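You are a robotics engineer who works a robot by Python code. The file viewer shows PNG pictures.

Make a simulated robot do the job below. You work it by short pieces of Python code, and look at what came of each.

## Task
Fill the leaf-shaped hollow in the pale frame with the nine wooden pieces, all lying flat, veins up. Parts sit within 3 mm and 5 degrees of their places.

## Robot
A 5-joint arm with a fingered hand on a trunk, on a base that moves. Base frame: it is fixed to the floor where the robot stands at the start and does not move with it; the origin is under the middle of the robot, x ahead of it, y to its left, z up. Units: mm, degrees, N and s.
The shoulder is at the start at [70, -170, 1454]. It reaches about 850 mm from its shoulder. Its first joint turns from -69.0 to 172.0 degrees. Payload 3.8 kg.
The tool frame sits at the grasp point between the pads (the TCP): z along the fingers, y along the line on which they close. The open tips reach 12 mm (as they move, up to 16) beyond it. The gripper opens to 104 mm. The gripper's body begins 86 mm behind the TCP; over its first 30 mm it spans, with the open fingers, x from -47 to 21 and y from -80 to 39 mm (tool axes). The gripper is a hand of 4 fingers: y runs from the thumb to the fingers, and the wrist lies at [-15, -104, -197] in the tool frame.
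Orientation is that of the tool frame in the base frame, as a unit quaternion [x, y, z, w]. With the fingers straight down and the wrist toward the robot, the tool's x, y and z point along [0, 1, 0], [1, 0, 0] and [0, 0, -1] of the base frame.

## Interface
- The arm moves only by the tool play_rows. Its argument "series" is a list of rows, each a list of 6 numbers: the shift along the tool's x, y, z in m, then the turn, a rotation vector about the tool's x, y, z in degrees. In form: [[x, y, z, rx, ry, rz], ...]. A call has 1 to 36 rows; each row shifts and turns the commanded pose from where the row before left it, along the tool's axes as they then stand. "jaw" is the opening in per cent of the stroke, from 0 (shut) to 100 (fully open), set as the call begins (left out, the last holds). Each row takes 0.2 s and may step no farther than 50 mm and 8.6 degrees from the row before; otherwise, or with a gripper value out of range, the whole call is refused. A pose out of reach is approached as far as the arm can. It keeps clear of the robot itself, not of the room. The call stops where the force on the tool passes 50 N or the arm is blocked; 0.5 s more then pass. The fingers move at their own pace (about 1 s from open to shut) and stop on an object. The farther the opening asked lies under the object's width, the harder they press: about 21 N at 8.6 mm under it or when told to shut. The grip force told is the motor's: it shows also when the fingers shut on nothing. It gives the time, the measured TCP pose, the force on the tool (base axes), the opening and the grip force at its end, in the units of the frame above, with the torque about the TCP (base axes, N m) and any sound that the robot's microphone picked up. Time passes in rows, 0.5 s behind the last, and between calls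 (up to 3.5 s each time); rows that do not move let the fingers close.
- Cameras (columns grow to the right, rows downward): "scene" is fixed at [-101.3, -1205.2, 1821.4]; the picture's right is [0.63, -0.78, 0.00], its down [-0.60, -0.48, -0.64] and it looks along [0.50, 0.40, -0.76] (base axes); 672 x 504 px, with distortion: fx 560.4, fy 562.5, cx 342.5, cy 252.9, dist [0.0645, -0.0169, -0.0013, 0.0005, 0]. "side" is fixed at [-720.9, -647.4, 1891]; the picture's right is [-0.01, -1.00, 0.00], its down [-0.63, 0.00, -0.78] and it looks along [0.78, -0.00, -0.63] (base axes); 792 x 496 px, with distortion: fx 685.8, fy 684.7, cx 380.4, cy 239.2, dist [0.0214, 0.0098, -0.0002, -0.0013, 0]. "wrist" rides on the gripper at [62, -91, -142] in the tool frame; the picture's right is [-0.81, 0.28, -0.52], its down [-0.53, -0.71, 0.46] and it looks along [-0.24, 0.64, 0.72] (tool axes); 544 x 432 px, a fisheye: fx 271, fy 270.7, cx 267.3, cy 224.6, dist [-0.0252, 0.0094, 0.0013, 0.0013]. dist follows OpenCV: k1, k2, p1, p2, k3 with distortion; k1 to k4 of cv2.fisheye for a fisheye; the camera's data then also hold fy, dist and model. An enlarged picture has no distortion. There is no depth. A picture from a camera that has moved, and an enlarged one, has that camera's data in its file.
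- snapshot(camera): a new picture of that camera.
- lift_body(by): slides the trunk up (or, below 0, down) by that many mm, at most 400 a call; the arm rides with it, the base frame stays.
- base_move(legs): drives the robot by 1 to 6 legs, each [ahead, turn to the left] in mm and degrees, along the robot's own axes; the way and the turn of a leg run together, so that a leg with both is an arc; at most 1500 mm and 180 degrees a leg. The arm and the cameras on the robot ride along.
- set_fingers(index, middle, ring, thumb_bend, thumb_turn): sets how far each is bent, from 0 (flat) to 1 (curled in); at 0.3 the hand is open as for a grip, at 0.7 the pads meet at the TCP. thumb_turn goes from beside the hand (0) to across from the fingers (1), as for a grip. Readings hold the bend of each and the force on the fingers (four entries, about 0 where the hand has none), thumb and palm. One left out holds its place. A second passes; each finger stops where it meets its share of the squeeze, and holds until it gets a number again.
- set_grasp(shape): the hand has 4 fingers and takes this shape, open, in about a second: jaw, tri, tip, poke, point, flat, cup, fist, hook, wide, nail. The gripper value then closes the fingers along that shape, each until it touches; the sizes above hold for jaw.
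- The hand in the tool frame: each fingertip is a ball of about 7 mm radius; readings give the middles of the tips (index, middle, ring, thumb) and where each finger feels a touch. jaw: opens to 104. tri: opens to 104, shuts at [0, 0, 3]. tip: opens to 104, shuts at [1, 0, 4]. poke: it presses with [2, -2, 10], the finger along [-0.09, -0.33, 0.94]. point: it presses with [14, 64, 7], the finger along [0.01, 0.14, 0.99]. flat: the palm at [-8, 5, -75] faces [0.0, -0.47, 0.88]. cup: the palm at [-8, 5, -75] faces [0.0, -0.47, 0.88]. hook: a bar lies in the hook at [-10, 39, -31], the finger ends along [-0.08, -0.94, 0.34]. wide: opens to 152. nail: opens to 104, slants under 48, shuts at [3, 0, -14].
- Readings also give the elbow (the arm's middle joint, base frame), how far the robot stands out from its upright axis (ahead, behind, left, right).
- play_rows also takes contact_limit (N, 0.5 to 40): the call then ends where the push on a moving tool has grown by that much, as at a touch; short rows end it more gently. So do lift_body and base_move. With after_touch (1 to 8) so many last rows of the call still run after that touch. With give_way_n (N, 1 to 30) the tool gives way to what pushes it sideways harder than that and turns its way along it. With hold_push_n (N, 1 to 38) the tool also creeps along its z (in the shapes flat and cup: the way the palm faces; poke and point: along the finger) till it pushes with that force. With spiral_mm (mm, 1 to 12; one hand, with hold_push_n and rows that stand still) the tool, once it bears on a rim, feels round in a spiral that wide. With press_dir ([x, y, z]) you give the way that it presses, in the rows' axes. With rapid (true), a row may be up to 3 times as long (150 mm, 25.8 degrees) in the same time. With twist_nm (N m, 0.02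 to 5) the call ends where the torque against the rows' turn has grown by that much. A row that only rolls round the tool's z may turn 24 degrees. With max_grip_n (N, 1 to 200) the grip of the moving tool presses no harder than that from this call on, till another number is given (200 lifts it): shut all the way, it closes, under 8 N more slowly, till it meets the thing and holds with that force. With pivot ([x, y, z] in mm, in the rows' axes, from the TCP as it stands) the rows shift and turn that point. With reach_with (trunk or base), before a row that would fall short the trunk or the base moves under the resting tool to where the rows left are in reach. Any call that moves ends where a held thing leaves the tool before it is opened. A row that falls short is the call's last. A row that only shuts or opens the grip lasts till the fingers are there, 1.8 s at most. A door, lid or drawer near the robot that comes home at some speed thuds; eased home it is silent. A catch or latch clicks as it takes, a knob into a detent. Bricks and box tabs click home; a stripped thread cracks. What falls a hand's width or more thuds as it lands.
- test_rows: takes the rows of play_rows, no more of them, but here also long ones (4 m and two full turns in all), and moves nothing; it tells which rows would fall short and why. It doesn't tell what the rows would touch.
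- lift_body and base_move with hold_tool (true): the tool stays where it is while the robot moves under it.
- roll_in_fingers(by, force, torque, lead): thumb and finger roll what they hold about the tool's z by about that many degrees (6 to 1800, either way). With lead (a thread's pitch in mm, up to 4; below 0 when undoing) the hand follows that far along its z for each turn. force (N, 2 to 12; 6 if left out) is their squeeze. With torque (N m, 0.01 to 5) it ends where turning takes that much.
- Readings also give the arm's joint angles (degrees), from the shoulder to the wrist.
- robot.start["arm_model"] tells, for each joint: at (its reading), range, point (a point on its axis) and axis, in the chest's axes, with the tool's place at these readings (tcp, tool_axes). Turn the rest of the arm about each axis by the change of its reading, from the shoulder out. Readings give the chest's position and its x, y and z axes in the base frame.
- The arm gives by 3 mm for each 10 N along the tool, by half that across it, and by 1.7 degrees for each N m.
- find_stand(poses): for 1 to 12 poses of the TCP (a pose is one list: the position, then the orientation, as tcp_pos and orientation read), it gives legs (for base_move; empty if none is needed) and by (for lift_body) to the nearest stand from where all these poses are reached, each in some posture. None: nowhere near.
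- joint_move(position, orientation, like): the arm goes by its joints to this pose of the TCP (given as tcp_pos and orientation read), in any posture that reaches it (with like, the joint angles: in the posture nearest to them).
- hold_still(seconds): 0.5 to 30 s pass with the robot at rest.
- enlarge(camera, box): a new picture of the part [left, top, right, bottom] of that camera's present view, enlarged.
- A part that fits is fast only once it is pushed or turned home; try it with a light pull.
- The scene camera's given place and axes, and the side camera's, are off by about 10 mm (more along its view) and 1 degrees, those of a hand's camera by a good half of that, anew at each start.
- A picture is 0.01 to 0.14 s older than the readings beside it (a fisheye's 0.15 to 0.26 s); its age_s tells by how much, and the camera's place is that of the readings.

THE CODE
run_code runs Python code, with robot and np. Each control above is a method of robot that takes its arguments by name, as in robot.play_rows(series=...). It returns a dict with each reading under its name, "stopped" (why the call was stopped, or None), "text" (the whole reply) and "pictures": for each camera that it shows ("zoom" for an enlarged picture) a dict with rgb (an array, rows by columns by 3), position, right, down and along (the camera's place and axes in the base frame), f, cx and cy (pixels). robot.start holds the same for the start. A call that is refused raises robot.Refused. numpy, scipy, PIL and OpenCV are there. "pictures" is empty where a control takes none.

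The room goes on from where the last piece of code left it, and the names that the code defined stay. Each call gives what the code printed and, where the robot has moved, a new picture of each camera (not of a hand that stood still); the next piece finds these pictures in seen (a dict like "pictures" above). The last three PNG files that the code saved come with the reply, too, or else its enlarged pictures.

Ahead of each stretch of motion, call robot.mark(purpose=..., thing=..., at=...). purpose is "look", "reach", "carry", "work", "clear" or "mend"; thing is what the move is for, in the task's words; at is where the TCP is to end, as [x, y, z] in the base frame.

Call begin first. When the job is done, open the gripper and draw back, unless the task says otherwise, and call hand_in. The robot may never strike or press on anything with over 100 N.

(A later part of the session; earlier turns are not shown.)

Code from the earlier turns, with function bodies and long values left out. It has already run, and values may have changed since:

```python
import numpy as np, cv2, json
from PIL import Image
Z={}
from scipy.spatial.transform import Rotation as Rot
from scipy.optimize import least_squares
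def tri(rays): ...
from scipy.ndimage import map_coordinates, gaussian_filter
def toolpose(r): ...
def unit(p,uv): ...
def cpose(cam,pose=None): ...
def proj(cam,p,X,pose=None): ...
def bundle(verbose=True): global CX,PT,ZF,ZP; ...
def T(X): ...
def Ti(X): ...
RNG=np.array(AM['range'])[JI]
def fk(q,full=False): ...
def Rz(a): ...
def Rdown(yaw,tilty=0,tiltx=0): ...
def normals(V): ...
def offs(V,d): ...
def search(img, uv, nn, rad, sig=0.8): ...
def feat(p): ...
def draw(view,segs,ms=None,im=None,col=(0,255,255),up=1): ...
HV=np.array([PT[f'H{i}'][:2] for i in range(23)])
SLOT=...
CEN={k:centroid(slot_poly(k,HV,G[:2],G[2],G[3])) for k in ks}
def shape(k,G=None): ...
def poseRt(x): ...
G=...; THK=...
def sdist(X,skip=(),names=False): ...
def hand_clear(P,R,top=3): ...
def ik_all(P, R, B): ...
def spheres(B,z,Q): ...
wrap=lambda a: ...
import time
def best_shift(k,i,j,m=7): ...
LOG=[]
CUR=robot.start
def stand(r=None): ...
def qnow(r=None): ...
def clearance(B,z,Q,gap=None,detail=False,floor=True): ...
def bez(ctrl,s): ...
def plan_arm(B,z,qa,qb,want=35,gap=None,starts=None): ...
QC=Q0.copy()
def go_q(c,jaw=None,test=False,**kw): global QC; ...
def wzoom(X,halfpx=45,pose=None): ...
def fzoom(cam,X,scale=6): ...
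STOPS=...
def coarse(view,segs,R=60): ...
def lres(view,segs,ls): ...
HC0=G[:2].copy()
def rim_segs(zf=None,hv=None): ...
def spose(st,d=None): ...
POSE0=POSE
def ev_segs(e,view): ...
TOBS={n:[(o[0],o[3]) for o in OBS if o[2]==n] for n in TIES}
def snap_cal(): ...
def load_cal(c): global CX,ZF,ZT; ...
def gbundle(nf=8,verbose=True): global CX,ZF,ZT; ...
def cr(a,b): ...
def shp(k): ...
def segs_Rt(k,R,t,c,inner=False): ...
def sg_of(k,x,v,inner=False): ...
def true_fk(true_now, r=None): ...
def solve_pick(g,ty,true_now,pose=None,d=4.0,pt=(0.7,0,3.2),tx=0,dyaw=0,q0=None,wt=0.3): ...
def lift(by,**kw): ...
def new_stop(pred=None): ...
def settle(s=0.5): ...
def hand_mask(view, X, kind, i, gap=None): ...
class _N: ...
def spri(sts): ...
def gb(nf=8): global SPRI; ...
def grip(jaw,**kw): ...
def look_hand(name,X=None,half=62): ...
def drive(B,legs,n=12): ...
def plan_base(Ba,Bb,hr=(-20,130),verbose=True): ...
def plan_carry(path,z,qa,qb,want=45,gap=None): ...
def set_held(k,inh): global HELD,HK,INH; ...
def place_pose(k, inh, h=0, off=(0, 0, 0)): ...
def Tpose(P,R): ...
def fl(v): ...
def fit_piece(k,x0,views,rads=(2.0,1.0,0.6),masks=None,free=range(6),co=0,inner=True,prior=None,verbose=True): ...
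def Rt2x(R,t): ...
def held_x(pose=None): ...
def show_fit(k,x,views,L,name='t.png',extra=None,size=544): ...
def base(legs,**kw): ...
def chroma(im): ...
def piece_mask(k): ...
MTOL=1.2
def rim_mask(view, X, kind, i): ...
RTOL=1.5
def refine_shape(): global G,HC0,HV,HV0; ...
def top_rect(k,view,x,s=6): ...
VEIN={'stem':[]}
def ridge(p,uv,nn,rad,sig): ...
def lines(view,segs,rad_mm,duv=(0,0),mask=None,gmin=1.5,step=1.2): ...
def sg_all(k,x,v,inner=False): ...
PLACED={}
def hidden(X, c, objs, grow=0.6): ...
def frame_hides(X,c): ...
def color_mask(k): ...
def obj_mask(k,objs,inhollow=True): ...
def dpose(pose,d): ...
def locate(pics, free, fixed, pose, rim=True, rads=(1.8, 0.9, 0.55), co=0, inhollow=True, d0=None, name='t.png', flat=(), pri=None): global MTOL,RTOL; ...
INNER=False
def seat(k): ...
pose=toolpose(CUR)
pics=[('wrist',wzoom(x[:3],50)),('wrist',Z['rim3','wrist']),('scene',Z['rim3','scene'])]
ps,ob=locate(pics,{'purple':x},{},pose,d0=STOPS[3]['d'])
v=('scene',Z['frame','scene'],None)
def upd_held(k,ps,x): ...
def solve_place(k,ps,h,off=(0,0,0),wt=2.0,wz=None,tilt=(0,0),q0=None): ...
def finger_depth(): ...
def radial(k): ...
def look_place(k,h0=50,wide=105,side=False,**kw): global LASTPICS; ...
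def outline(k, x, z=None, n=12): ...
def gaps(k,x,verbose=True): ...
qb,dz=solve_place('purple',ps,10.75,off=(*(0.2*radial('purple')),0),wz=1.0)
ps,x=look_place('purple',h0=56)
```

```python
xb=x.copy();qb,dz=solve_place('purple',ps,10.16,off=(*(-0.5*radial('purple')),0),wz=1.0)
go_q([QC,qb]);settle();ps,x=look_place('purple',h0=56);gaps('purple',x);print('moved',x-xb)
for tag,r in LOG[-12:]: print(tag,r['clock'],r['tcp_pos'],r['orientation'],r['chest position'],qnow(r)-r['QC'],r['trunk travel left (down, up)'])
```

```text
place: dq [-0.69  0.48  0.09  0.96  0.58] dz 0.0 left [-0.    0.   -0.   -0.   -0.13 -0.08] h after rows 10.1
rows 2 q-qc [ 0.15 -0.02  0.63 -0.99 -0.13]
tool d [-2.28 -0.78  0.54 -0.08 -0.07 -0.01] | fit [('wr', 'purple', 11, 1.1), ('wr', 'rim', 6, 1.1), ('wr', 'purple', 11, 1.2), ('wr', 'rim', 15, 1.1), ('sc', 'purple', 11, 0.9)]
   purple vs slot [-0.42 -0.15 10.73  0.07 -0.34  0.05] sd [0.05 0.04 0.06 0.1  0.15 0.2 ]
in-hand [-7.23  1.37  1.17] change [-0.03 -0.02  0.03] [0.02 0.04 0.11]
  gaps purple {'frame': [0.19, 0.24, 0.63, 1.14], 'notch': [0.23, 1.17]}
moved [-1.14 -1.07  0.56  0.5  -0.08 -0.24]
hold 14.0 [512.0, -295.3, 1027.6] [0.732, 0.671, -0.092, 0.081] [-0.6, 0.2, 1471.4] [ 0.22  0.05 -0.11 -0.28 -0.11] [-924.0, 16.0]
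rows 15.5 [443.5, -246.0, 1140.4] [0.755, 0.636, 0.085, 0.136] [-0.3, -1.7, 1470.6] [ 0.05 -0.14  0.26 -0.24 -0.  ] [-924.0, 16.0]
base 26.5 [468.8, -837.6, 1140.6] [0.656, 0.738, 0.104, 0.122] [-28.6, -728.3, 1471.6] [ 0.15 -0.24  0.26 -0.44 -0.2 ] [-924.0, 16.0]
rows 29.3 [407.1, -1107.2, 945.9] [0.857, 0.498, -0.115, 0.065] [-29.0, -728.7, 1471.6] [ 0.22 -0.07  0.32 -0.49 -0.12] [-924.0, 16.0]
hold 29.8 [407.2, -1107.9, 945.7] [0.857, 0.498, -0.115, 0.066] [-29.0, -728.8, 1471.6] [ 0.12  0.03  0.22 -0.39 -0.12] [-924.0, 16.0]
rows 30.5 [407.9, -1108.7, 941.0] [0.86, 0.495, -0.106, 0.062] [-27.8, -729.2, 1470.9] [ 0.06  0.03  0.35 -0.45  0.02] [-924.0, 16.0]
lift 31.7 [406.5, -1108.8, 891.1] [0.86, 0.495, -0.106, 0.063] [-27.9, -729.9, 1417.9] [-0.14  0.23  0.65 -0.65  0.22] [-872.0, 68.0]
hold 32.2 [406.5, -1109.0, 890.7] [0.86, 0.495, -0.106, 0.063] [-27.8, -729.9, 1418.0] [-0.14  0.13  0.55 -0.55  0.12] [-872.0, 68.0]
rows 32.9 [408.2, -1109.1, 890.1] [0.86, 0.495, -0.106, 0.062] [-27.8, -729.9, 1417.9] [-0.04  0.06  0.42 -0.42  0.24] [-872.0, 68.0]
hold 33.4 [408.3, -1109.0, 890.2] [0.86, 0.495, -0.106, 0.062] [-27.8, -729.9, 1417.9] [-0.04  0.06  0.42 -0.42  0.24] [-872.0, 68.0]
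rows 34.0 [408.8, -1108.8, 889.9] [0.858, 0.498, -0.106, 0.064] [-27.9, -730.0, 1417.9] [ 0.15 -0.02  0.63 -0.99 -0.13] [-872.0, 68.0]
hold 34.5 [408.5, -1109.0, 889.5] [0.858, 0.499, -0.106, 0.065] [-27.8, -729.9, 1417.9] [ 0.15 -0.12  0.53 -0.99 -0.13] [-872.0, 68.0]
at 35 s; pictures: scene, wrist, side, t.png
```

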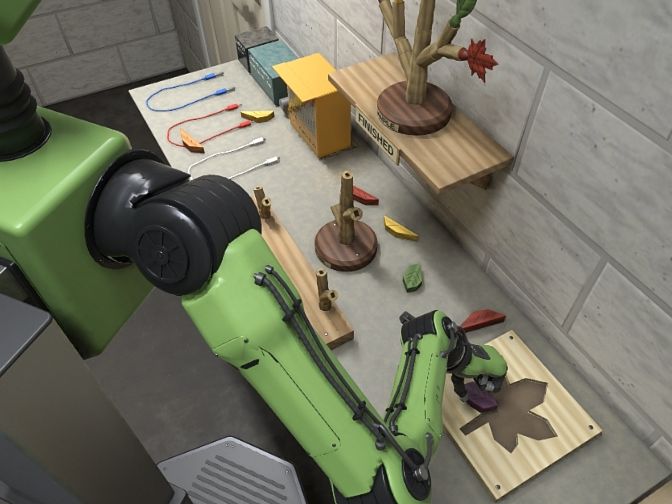

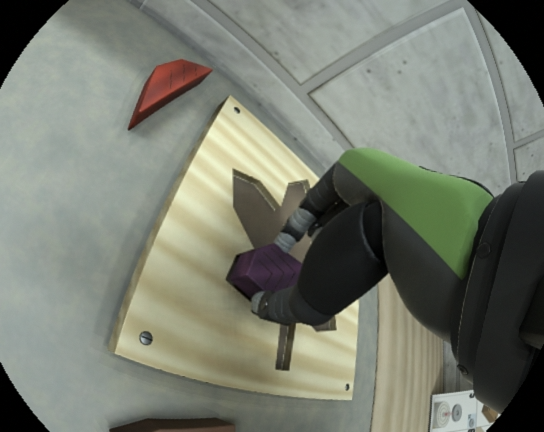

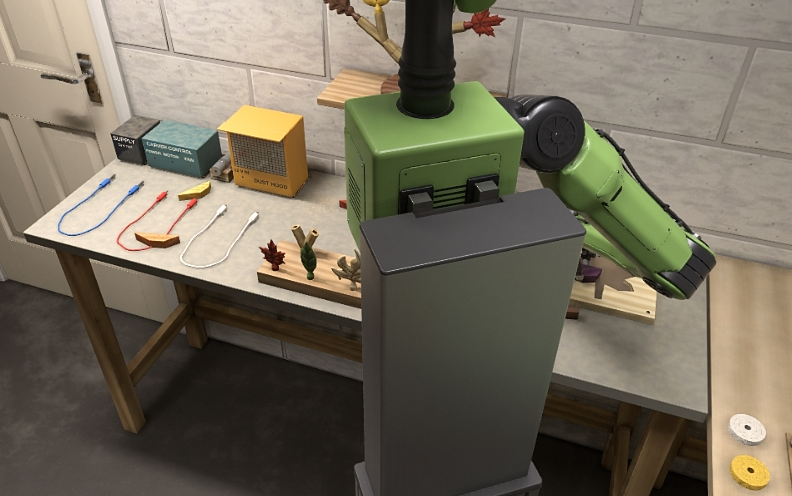

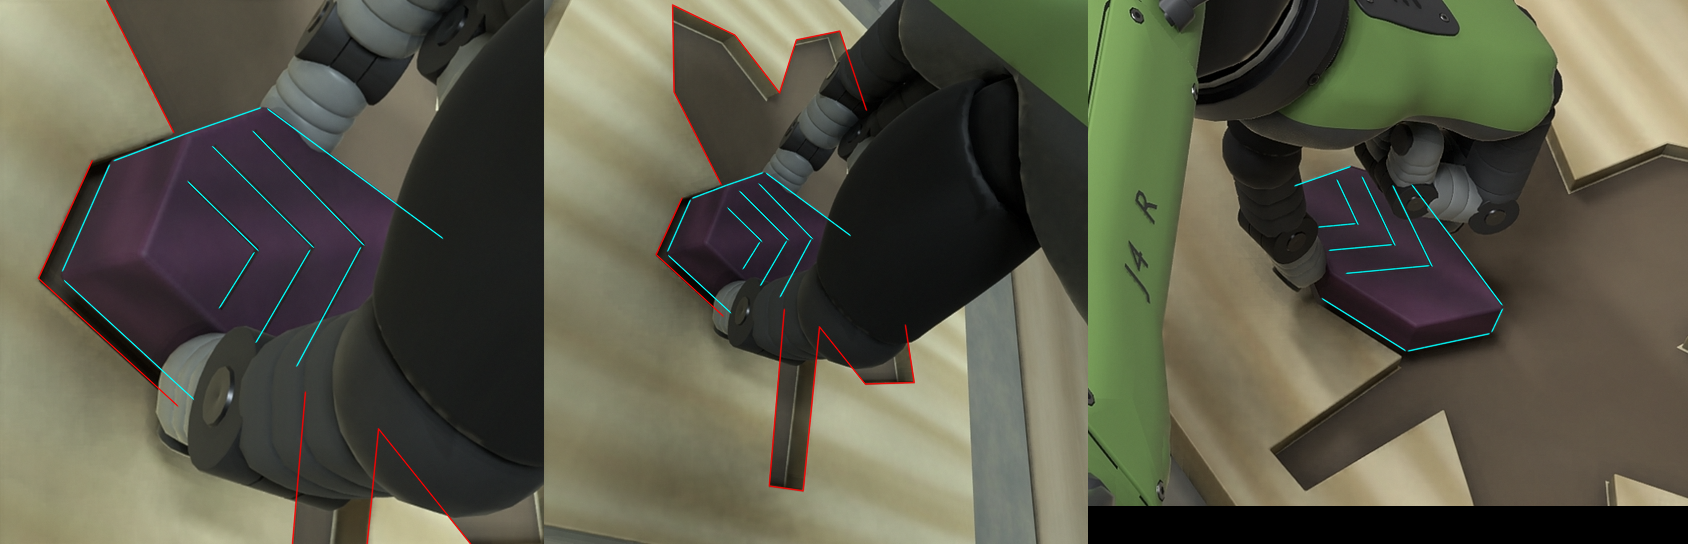

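```python
xb=x.copy();r=lift(-8.0,contact_limit=2.5);print(r['text'][:300]);r=settle();print(r['contact_force'],r.get('mean force'),r['finger forces'],r.get('touch'))
ps,x=look_place('purple',h0=56);gaps('purple',x);print('moved',x-xb)
```

```text
lift -8.0 stopped the force on the tool changed by as much as was asked; the commanded pose is now the measured one tcp [407.1, -1109.6, 881.7] F [0.0, -1.2, 1.7] chest z 1414.6 q-qc [ 0.45 -0.42  0.03 -0.59 -0.63]
clock: 36.0
tcp_pos: [407.1, -1109.6, 881.7]
orientation: [0.858, 0.499, -0.106, 0.063]
contact_force: [0.0, -1.2, 1.7]
torque: [0.04, 0.07, 0.01]
finger_gap: 32.1
grasp_force: 7.9
shape: tip
bend: [0.58, 1.0, 1.0, 0.58, 1.0]
finger forces: [8.2, 0.0, 0.0, 0.1, 11.1, 0.0]
fingertips: [[0.1, 22.6, 4.
[-0.6, -1.2, 3.3] [0.22, -1.08, 3.21] [8.2, 0.0, 0.0, 0.0, 11.5, 0.1] [[-1.2, 19.0, 3.5], None, None, [1.1, -21.1, 5.8]]
tool d [-0.95 -0.18  0.81 -0.24 -0.09 -0.15] | fit [('wr', 'purple', 9, 1.0), ('wr', 'rim', 5, 0.6), ('wr', 'purple', 9, 1.0), ('wr', 'rim', 15, 0.8), ('sc', 'purple', 10, 0.4)]
   purple vs slot [-0.27 -0.39  3.12  0.26 -0.18  0.37] sd [0.05 0.04 0.06 0.11 0.16 0.21]
in-hand [-7.38  1.74  1.3 ] change [-0.16  0.36  0.13] [ 0.03  0.04 -0.23]
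  gaps purple {'frame': [0.2, 0.25, 0.7, 1.17], 'notch': [0.33, 1.17]}
moved [ 0.16 -0.24 -7.61  0.19  0.17  0.33]
at 36 s; pictures: scene, wrist, side, t.png
```

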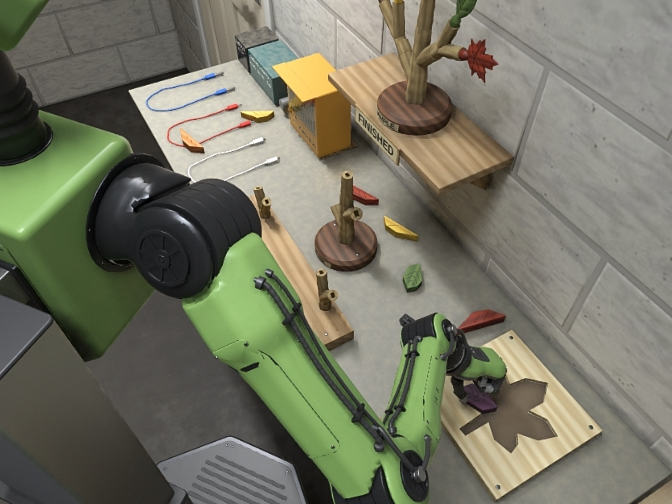

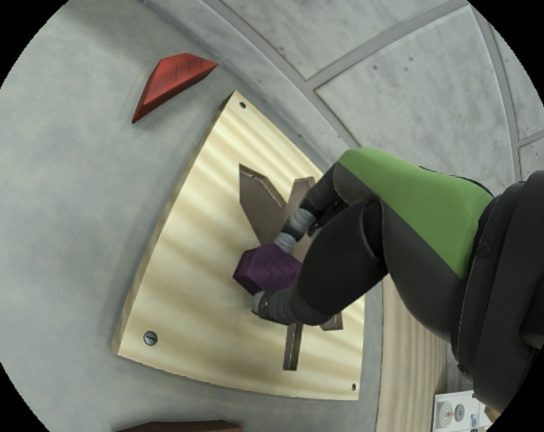

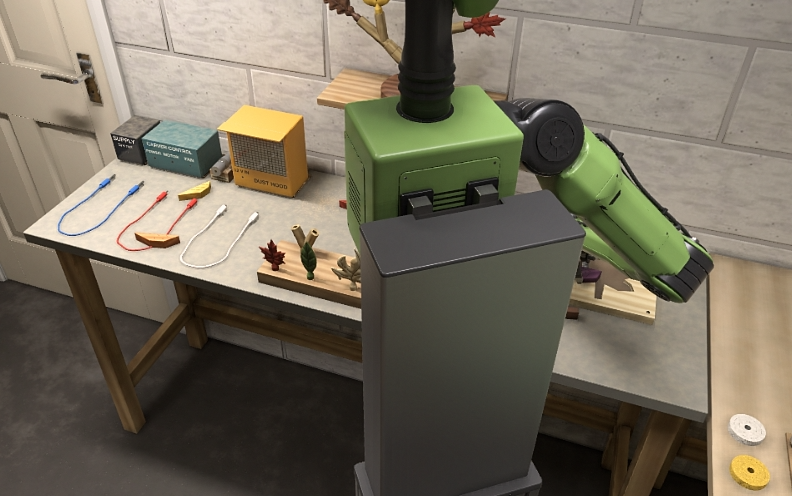

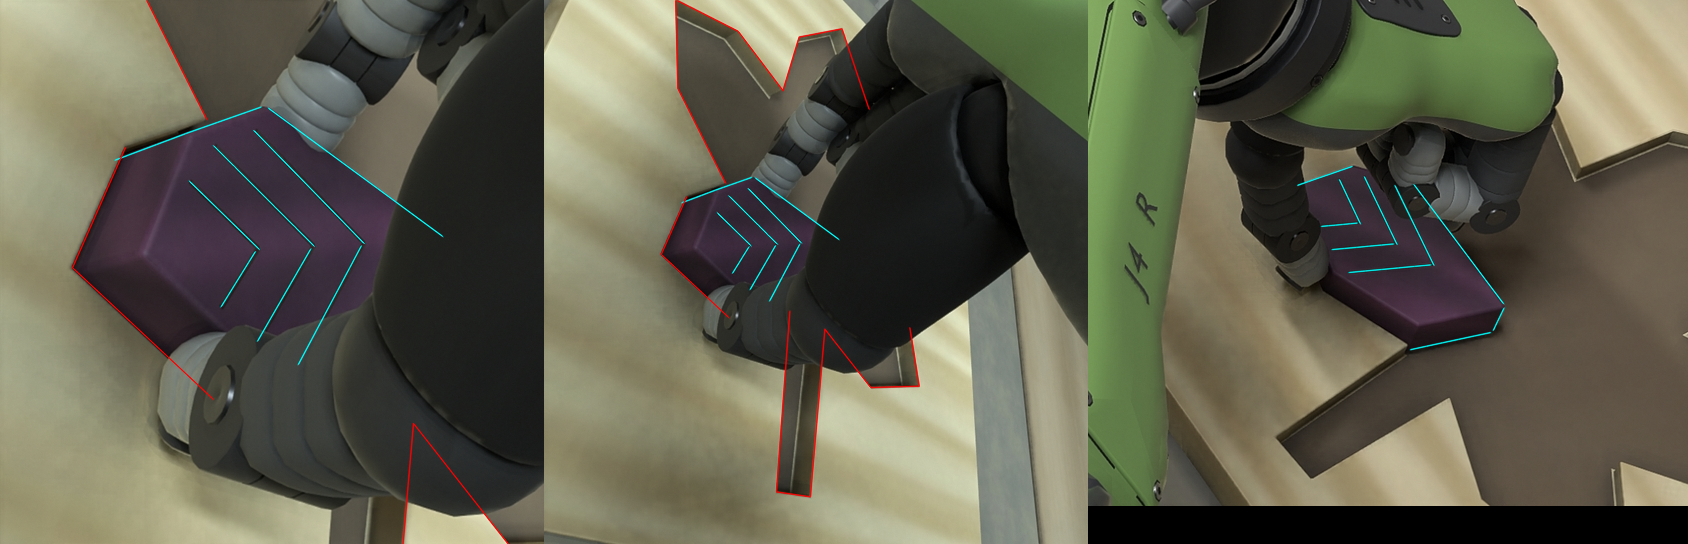

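```python
QC=qnow().copy()
robot.mark(purpose='clear',thing='purple piece',at=fl(np.array(CUR['tcp_pos'])+[0,0,60]))
grip(44);xb=x.copy();set_held(None,None)
B,z=stand();lift(1478-z);settle()
def check_placed(k,guess=None,wr=True,side=False,others=False,**kw):
    pose=toolpose(CUR);x=seat(k) if guess is None else guess;pics=[('scene',fzoom('scene',x[:3]))]
    if wr: pics=[('wrist',wzoom(x[:3],50)),('wrist',wzoom(np.r_[G[:2],ZF],100))]+pics
    if side: pics.append(('side',fzoom('side',x[:3])))
    free={k:x};fixed={a:b for a,b in PLACED.items() if a!=k}
    if others: free.update(fixed);fixed={}
    ps,ob=locate(pics,free,fixed,pose,**kw);PLACED.update(ob);gaps(k,PLACED[k]);return ps
ps=check_placed('purple');print('from release',PLACED['purple']-xb)
```

```text
{'stopped': None, 'contact_force': [0.6, -1.4, 2.7], 'finger_gap': 47.1, 'grasp_force': 0.1, 'fingertips': [[0.0, 30.4, 3.7], [-9.0, -4.4, -48.1], [-24.9, -7.0, -56.5], [-0.2, -32.9, 3.3]], 'finger forces': [0.1, 0.0, 0.1, 0.1, 3.0, 0.0]}
lift 63.5 stopped None tcp [406.5, -1109.9, 946.0] F [0.5, 1.2, -0.1] chest z 1477.0 q-qc [-0.1  0.1 -0.1  0.1  0.2]
tool d [-0.28 -0.13 -0.17 -0.25  0.02 -0.  ] | fit [('wr', 'purple', 11, 1.0), ('wr', 'rim', 7, 2.0), ('wr', 'purple', 11, 0.7), ('wr', 'rim', 17, 0.8), ('sc', 'purple', 11, 0.4)]
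   purple vs slot [ 0.33 -0.65  0.38 -0.04 -0.15  0.54] sd [0.04 0.04 0.07 0.07 0.13 0.22]
  gaps purple {'frame': [0.77, 0.83, 0.92, 0.75], 'notch': [0.76, 0.76]}
from release [ 0.59 -0.26 -2.73 -0.29  0.02  0.17]
at 40 s; pictures: scene, wrist, side, t.png
```

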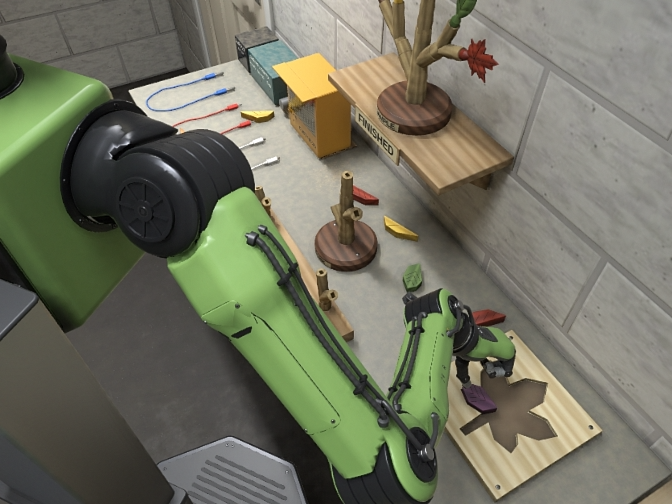

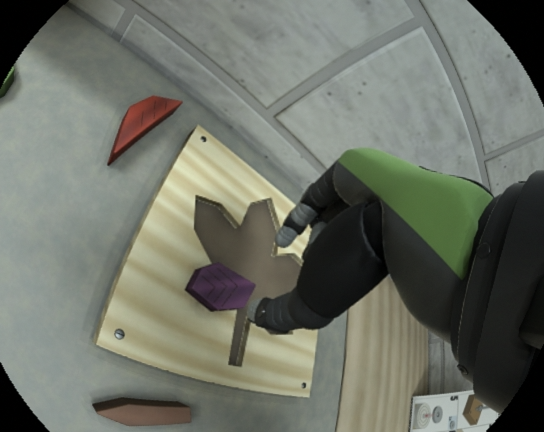

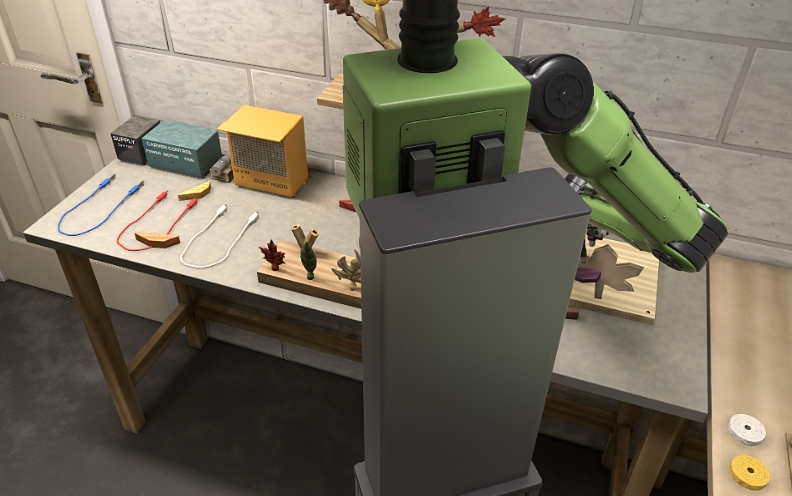

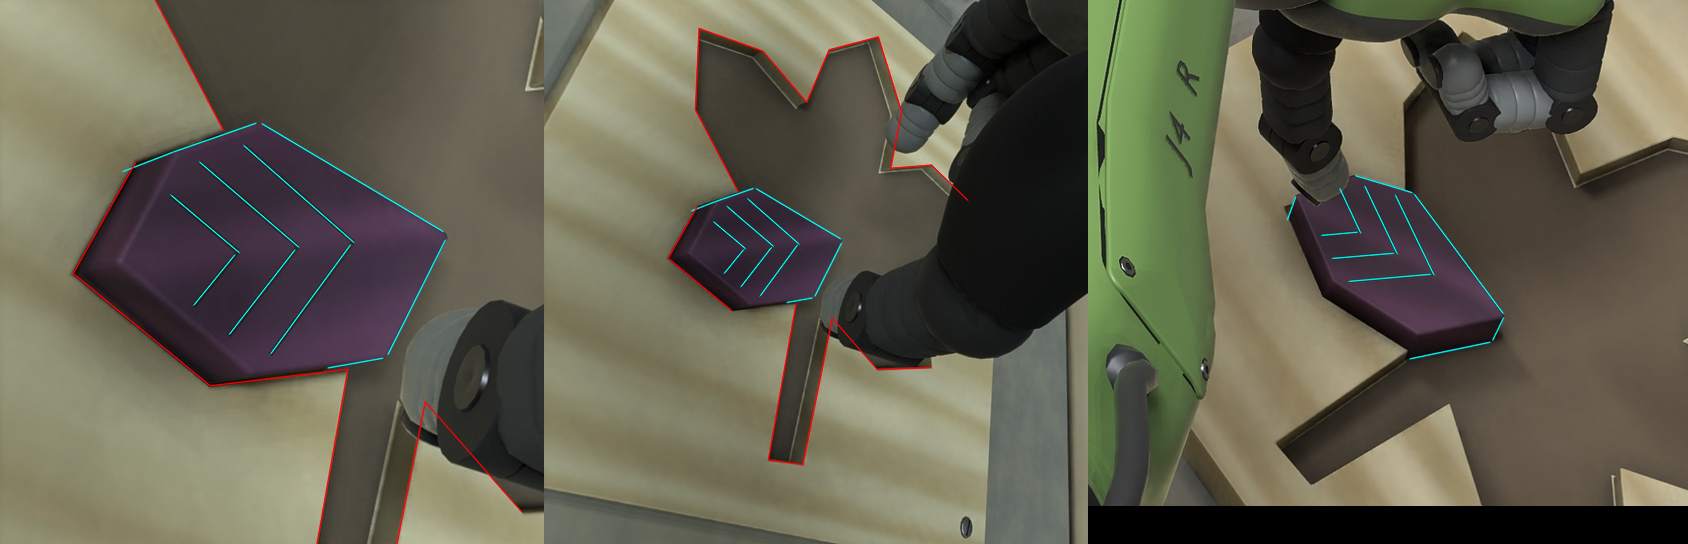

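```python
FLOOR=7.7
def seat(k): return np.r_[CEN[k],ZF-FLOOR+THK[k],0,0,0]
def place_pose(k,inh,h=0,off=(0,0,0)):
    Rp=Rz(off[2]);tp=np.r_[CEN[k]+off[:2],ZF-FLOOR+THK[k]+h];R=Rp@inh[1].T;return tp-R@inh[0],R
# refresh obstacle positions with the present calibration
for n in ['Ftree','Ftree_r','Fbr','Fbr_r','Fshelf_fl','Fshelf_fr','Fshelf_br','Fsign_l','Fsign_r']:
    print(n,T(tri([(cpose(c_)[0],cpose(c_)[1]@d) for c_,d in TOBS[n]])[0]),T(PT[n]))
def pick_T(g,ty,d=3.5,tx=0,dyaw=0,pt=(0.4,0,3.4)):
    k=g['k'];Rp,tp=poseRt(POSE0[k]);X=tp+Rp@np.r_[g['c'],-d];R=Rp@Rdown(g['yaw']+dyaw,ty,tx);P=X-R@np.array(pt)
    return Tpose(P,R),(R.T@(tp-P),R.T@Rp)
def options(g,Bk,Bl,tys,**kw):
    for ty in tys:
        (P,R),inh=pick_T(g,ty,**kw);a=ik_all(P,R,Bk);b=ik_all(*Tpose(*place_pose(g['k'],inh,4)),Bl)
        print(ty,'hand',hand_clear(P,R,2));[print('    pick ',s_[3:]) for s_ in a if s_[9]>2 and s_[3]<1490];[print('    place',s_[3:]) for s_ in b if s_[9]>2 and s_[3]<1490]
B,z=stand();g=best_shift('green',0,3);options(g,B,B,range(10,36,5))
```

```text
Ftree [ 756.65 -446.32 1075.42] [ 755.53 -446.66 1074.66]
Ftree_r [ 756.72 -484.07 1000.22] [ 755.36 -483.95 1000.11]
Fbr [ 627.74 -574.61  983.7 ] [ 626.95 -573.12  983.75]
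Fbr_r [ 629.2  -618.62  962.23] [ 628.17 -616.73  962.4 ]
Fshelf_fl [ 823.06 -243.13 1166.34] [ 822.43 -245.69 1164.95]
Fshelf_fr [ 827.55 -643.14 1166.75] [ 825.17 -642.09 1164.82]
Fshelf_br [ 991.71 -638.8  1167.03] [ 988.02 -638.72 1164.56]
Fsign_l [ 821.15 -362.74 1130.43] [ 819.95 -364.16 1129.25]
Fsign_r [ 822.82 -519.46 1128.58] [ 820.91 -519.54 1127.04]
10 hand [(18, 'tr', 0), (44, 'trunk', 0)]
    place [1414.72  -48.92   66.32   79.92    0.74   93.42   17.08    0.86    4.89  139.32]
15 hand [(31, 'tr', 0), (57, 'trunk', 0)]
    place [1410.57  -48.52   66.09   76.31    8.17   96.16   17.48    0.81    4.52  134.44]
20 hand [(43, 'tr', 0), (63, 'b2', 2)]
    place [1404.25  -47.93   65.83   72.67   15.52   98.87   18.07    0.79    4.39  129.71]
25 hand [(56, 'tr', 0), (57, 'b2', 2)]
    pick  [1178.42   10.99   23.34  122.12  -95.86   72.09   19.14    3.99   32.22   37.25]
    place [1395.9   -47.15   65.54   69.04   22.77  101.59   18.85    0.79    4.43  125.18]
30 hand [(52, 'b2', 2), (69, 'b1', 2)]
    pick  [1219.02    3.77   23.89  119.14  -82.4    77.86   24.86    2.86   26.3    46.12]
    place [1385.68  -46.18   65.23   65.41   29.88  104.34   19.82    0.79    4.58  117.05]
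35 hand [(49, 'b2', 2), (72, 'b1', 2)]
    pick  [1240.45   -0.85   24.65  116.94  -72.06   82.8    27.06    2.36   24.73   43.39]
    place [1373.78  -45.02   64.89   61.8    36.85  107.14   20.98    0.81    4.8   106.29]
at 40 s; pictures: none, as the robot has not moved
```

```python
def plan_via(path,zs,qa,qb,want=40,gap=None,wa=0.5,starts=()):
    n=max(len(np.atleast_2d(path)),np.size(zs));path=np.broadcast_to(path,(n,3));zs=np.broadcast_to(zs,(n,))
    cl=lambda q:clearance(path,zs,np.tile(q,(n,1)),gap)
    for q,nm in((qa,'stay'),(qb,'goal')):
        if cl(q).min()>=want: print('via:',nm,round(cl(q).min()));return q
    pa,pb=fk(qa)[0],fk(qb)[0]
    def res(q):
        p,R=fk(q);return np.r_[np.maximum(want+4-cl(q),0)*2,(q-(wa*qa+(1-wa)*qb))*[.6,.6,.5,.3,.3],(p-pa)*0.1*np.sqrt(wa),(p-pb)*0.1*np.sqrt(1-wa),np.maximum(0,6-np.minimum(q-RNG[:,0],RNG[:,1]-q))*10,max(0,360-np.hypot(*p[:2]))]
    os_=[least_squares(res,q0,x_scale=10,max_nfev=40) for q0 in(qa,qb,(qa+qb)/2+[-20,10,25,0,0],np.array([-35,45,125,-50,60.]),*starts)];o=min(os_,key=lambda o:o.cost)
    print('via q',o.x,'tcp(robot)',fk(o.x)[0]+[0,0,zs[0]],'tool z',fk(o.x)[1][:,2],clearance(path,zs,np.tile(o.x,(n,1)),gap,True));return o.x
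def arm_clear(B,z,q):
    C,rr,_,_=spheres(B,z,q);D=sdist(C[0],names=True);return sorted([(round(float((d-rr).min())),n,int((d-rr).argmin())) for n,d in D.items()])[:4]
ty=29;(P,R),inh=pick_T(g,ty);s=[a for a in ik_all(P,R,B) if a[9]>5][0];print(s,arm_clear(B,s[3],s[4:9]))
qk,zk=s[4:9],s[3];zs=np.linspace(z,zk+45,10)
qm=plan_via(B,zs,QC,qk,gap=56,wa=0.15)
c1=plan_arm(B,z,QC,qm,gap=56);c2=plan_arm(B,zk+45,qm,qk,gap=56);go_q(c1,test=True)
print(clearance(B,np.linspace(zk,z,12),np.tile(qk,(12,1)),56))
```

```text
[ 237.65 -689.84   37.7  1212.78    4.94   23.77  119.68  -84.79   76.8    24.32    3.01   26.94   44.39] [(-11, 'table', 19), (44, 'b2', 24), (53, 'leaves', 24), (62, 'b1', 25)]
via q [  0.09  33.07 125.68 -97.68  76.92] tcp(robot) [ 456.96 -350.14 1130.14] tool z [ 0.26  0.07 -0.96] [(44, 'shelf', 27, 0), (44, 'table', 27, 9), (48, 'sample', 8, 0)]
arm path: clearance [(44, 'shelf', 27, 59), (48, 'sample', 8, 59), (61, 'frame', 26, 0)] len 275 short -9
arm path: clearance [(34, 'table', 19, 59), (62, 'leaves', 23, 59), (71, 'b2', 24, 59)] len 86 short 0
9 every row is in reach
fingertips at the last pose, as now bent (base frame): [[531.0, -957.0, 1129.0], [490.0, -945.0, 1174.0], [475.0, -955.0, 1178.0], [490.0, -912.0, 1126.0]]
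[-11.16  12.82  36.81  60.79  49.67  37.61  26.71   8.93  -8.75 -22.27 -19.27 -19.6 ]
at 40 s; pictures: scene, wrist, side
```

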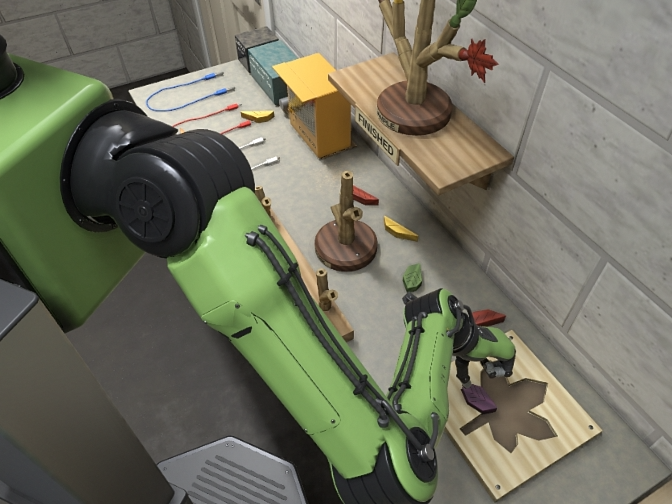

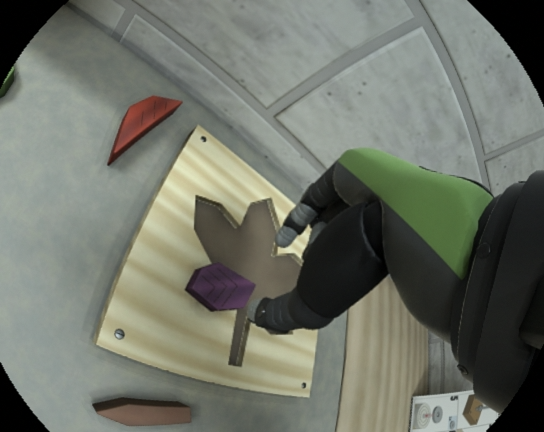

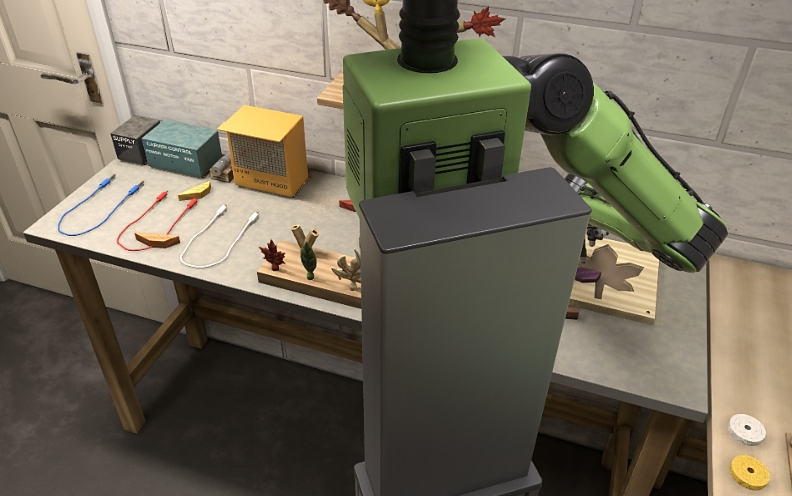

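```python
def quality(B,z,q):
    p,R1,pts,ax=fk(q,True);J=np.zeros((6,6));J[:3,:5]=np.cross(ax,p-pts).T*np.pi/180;J[3:,:5]=ax.T;J[2,5]=1;Ji=np.linalg.inv(J)
    C,rr,_,_=spheres(B,z,q);C=C[0];cl=(sdist(C,skip=('table','frame'))-rr).min()
    d=np.maximum(np.array([493,-1147,800])-C[14:],C[14:]-[990,395,885]);cl=min(cl,(np.linalg.norm(np.maximum(d,0),axis=1)-rr[14:]).min())
    return [np.minimum(q-RNG[:,0],RNG[:,1]-q).min(),np.hypot(*Ji[5,:2]),np.linalg.norm(Ji[5,3:]),cl]
def best_sol(P,R,B,place,cl=25,zmax=1435):
    s=ik_all(P,R,B);ok=(s[:,9]>7)&(s[:,12]>cl)&(s[:,3]<zmax)&(s[:,3]>1130)&((s[:,10]<(1.6 if place else 6)))
    s=s[ok]
    return None if not len(s) else s[np.argmin(s[:,10]+s[:,11]/20)]
def leg_search(g,B,tys,As,Ts,both=True,cl=25,**kw):
    out=[]
    for ty in tys:
        (P,R),inh=pick_T(g,ty,**kw);pl=Tpose(*place_pose(g['k'],inh,4))
        for a in As:
            for t in Ts:
                B2=drive(B,[(a,t)],1)[-1]
                if B2[0]>310 or B2[1]<-800: continue
                s=best_sol(P,R,B2,False,cl)
                if s is None: continue
                s2=best_sol(*pl,B2,True) if both else s
                if s2 is None: continue
                out.append((np.hypot(a,5*t)+0.3*abs(s[3]-s2[3])+2*abs(ty)-min(s[12],45)*2,ty,a,t,s,s2))
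    out.sort(key=lambda o:o[0])
    for o in out[:6]: print(round(o[0]),o[1:4],o[4],'\n      ',o[5][3:])
    return out
t0=time.time();out=leg_search(g,B,[15,20,25],range(-120,121,30),range(-10,31,5));print(time.time()-t0)
```

```text
97 (25, -60, 10) [ 193.61 -730.48   47.7  1275.75    3.65   30.92  104.24  -75.98   85.79   39.02    2.     21.04   37.04] 
       [1420.17  -43.54   59.58   58.1    25.81  102.76   22.46    0.89    5.43  121.18]
115 (25, -90, 15) [ 174.41 -753.53   52.7  1307.49    2.72   33.63   95.96  -69.58   91.1    45.42    1.65   19.32   50.56] 
       [1432.54  -41.33   56.7    51.99   27.62  103.26   24.67    0.95    5.89  121.18]
138 (25, -120, 15) [ 153.33 -774.75   52.7  1293.19    8.9    32.15   91.69  -70.51   87.43   44.49    1.87   21.31   50.56] 
       [1414.78  -42.08   60.26   56.19   23.81  106.87   23.92    0.97    5.62  121.18]
139 (20, -120, 15) [ 153.33 -774.75   52.7  1274.25   12.59   31.9    92.69  -78.61   82.48   36.39    2.22   23.1    43.34] 
       [1421.53  -43.54   61.03   60.57   16.3   104.87   22.46    0.98    5.78  129.11]
1.09733247756958
at 40 s; pictures: none, as the robot has not moved
```

```python
legs=[(-75,12)];path=drive(B,legs);print(clearance(path,z,np.tile(QC,(len(path),1)),47,True))
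ty=25;(P,R),inh=pick_T(g,ty);robot.mark(purpose='reach',thing='green piece',at=fl(Ti(P)))
base(legs);B,z=stand();options(g,B,B,[22,25,28])
```

```text
[(61, 'frame', 26, 0), (79, 'table', 26, 0), (117, 'leaves', 0, 12)]
base: stopped None stand [ 186.39 -739.1    49.61] 1475.5 gap 45.9 clock 40.9 q-qc [-0.2  0.3  0.2 -0.1  0.4]
22 hand [(49, 'tr', 0), (60, 'b2', 2)]
    pick  [1279.99    5.32   31.65  101.59  -78.14   84.92   36.86    2.02   20.98   45.05]
    place [1430.72  -43.35   58.6    58.28   22.    101.35   22.65    0.91    5.74  126.1 ]
25 hand [(56, 'tr', 0), (57, 'b2', 2)]
    pick  [1288.22    3.16   32.03  101.18  -73.49   87.92   41.51    1.85   20.27   50.56]
    place [1425.19  -42.72   58.42   55.83   26.46  102.9    23.28    0.91    5.62  121.18]
28 hand [(54, 'b2', 2), (64, 'tr', 0)]
    pick  [1292.37    1.22   32.59  101.12  -69.4    90.91   42.88    1.71   19.83   47.7 ]
    place [1418.94  -42.03   58.25   53.36   30.9   104.47   23.97    0.91    5.57  115.77]
at 41 s; pictures: scene, wrist, side
```

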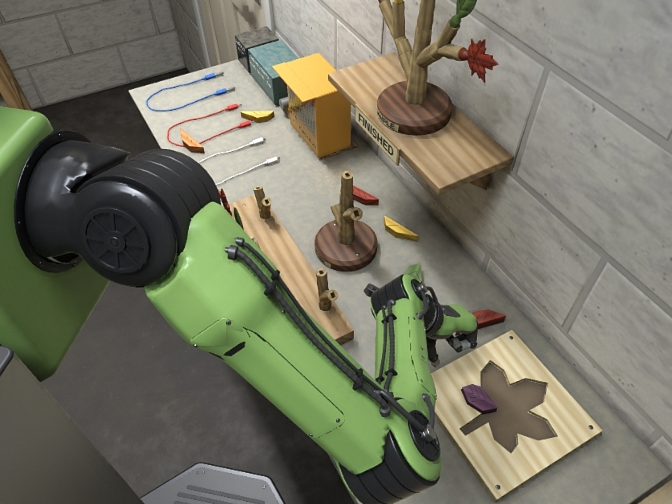

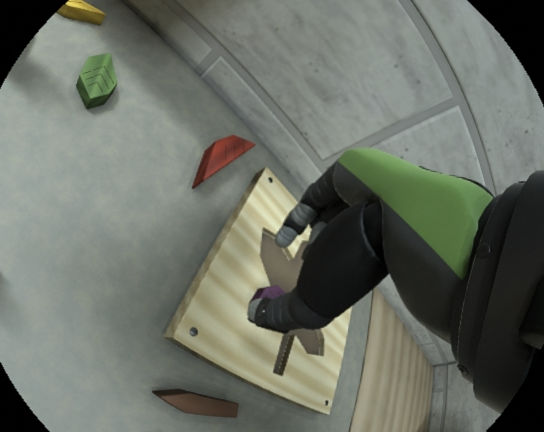

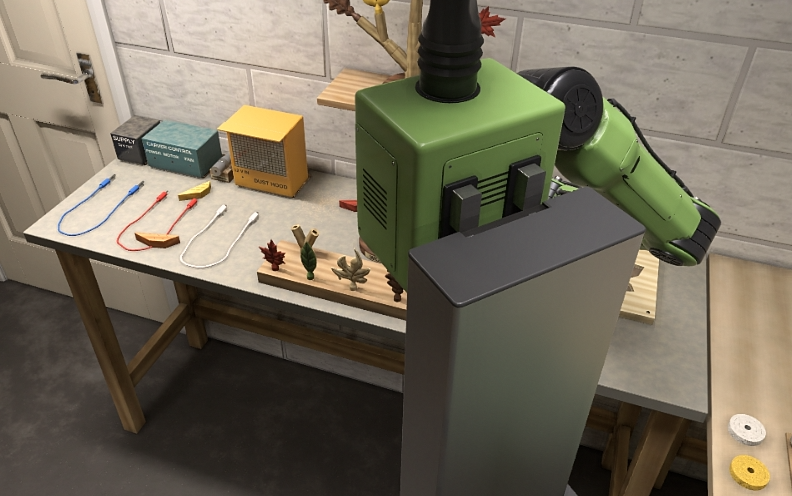

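```python
ty=24;(P,R),inh=pick_T(g,ty);s=best_sol(P,R,B,False);qk,zk=s[4:9],s[3];print(s)
print(clearance(B,np.linspace(zk,z,12),np.tile(qk,(12,1)),54))
qm=plan_via(B,np.linspace(z,zk+50,10),QC,qk,gap=54,wa=0.1,want=28)
c1=plan_arm(B,z,QC,qm,gap=54,want=28)
```

```text
[ 186.39 -739.1    49.61 1285.95    3.85   31.88  101.28  -74.98   86.92   40.02    1.9    20.47   50.39]
[  2.15  19.38  36.61  53.85  64.19  50.86  39.6   31.81  25.73  11.78   0.72 -13.44]
via q [ -0.56  33.69 104.88 -85.71  93.1 ] tcp(robot) [ 465.24 -416.75 1038.34] tool z [ 0.28  0.09 -0.95] [(32, 'shelf', 8, 0), (32, 'table', 26, 9), (46, 'sample', 5, 0)]
arm path: clearance [(32, 'shelf', 8, 59), (46, 'sample', 5, 59), (60, 'frame', 26, 0)] len 196 short -4
at 41 s; pictures: none, as the robot has not moved
```

```python
go_q(c1,jaw=54);lift(zk+50-z);settle()
def look_pick(k,half=55,cams=('wrist','scene'),co=20):
    pose=toolpose(CUR);x=POSE0[k];pics=[('wrist',wzoom(x[:3]-[0,0,8],half))]
    # piece pose is known from the fixed cameras; refine the hand pose against it
    ps,_=locate(pics,{},{k:x},pose,rim=False,inhollow=False,co=co,rads=(1.8,0.9,0.55));return ps
ps=look_pick('green')
qb,dz=solve_pick(g,ty,ps,d=3.5,pt=(0.4,0,3.4),q0=qk);B,z=stand();print(clearance(B,z,bez([QC,qb],np.linspace(0,1,6)),54),arm_clear(B,z+dz,qb))
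```

```text
rows 9 q-qc [-0.04  0.31  0.22  0.11  0.2 ]
lift -139.5 stopped None tcp [513.5, -902.5, 904.0] F [0.0, 0.0, 1.0] chest z 1337.7 q-qc [-0.04  0.21  0.12  0.21  0.1 ]
tool d [-0.45 -0.3  -0.75 -0.11  0.01  0.02] | fit [('wr', 'green', 14, 0.6)]
pick: dq [ 4.84 -2.11 -3.92 10.65 -6.42] dz -52.1 ang err [-0.    0.17  0.  ]
[33.58 36.87 40.59 44.72 49.26 54.02] [(29, 'table', 12), (50, 'b2', 25), (52, 'tr', 0), (58, 'b1', 25)]
at 46 s; pictures: scene, wrist, side, t.png
```

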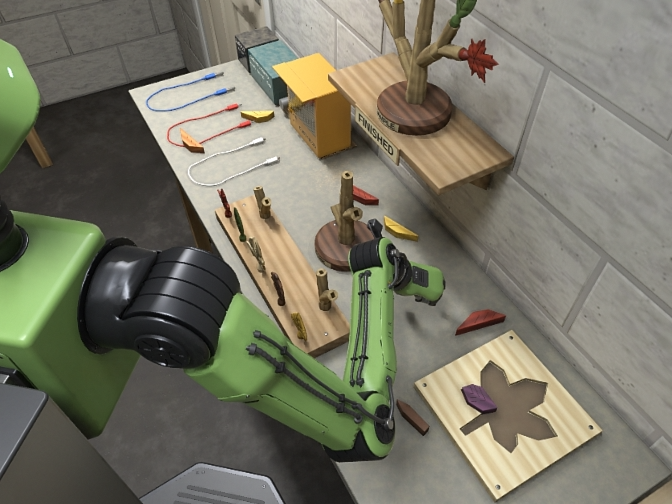

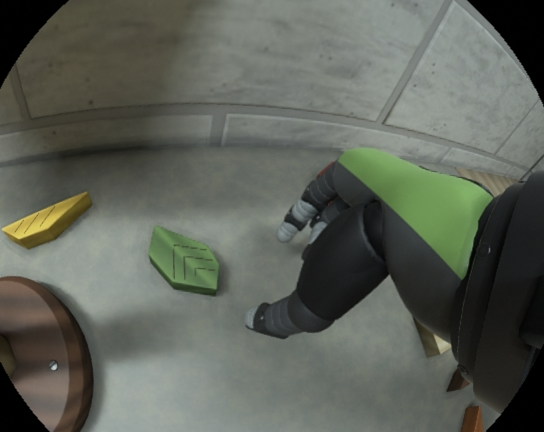

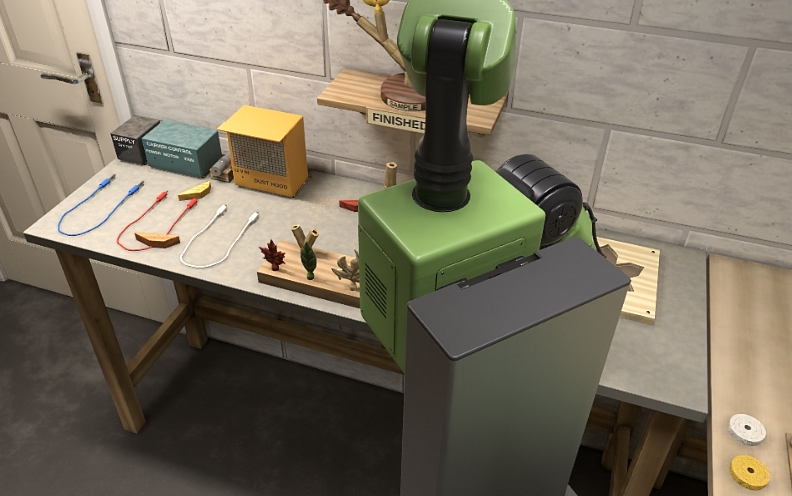

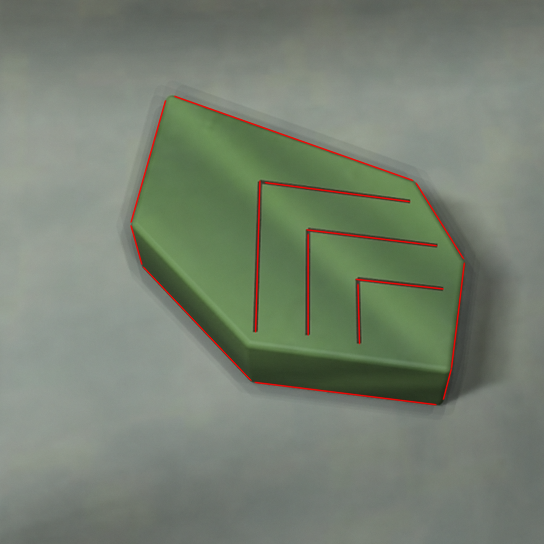

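```python
def pinch_err(g,ps,d=3.5):
    Rp,tp=poseRt(POSE0[g['k']]);ax=Rp@Rdown(g['yaw']);t=np.array(CUR['fingertips'])[[0,3]];X=ps[0]+t@ps[1].T-(tp+Rp@np.r_[g['c'],0])
    print('tips in grip frame (x along, y across, z below top):',(X@ax).round(1).tolist(),'half width',round(g['w']/2,1))
go_q([QC,qb]);lift(dz);settle();ps=look_pick('green',co=0);pinch_err(g,ps)
```

```text
rows 4 q-qc [ 0.22  0.22 -0.26 -0.14 -0.18]
lift -52.1 stopped None tcp [559.1, -865.1, 869.2] F [-0.2, -0.4, -0.1] chest z 1285.4 q-qc [ 0.12  0.32  0.14 -0.44 -0.08]
tool d [-0.33 -0.37 -0.08 -0.06  0.01 -0.06] | fit [('wr', 'green', 12, 0.5)]
tips in grip frame (x along, y across, z below top): [[-0.1, 34.5, 4.7], [-0.8, -35.8, 3.6]] half width 19.6
at 49 s; pictures: scene, wrist, side, t.png
```

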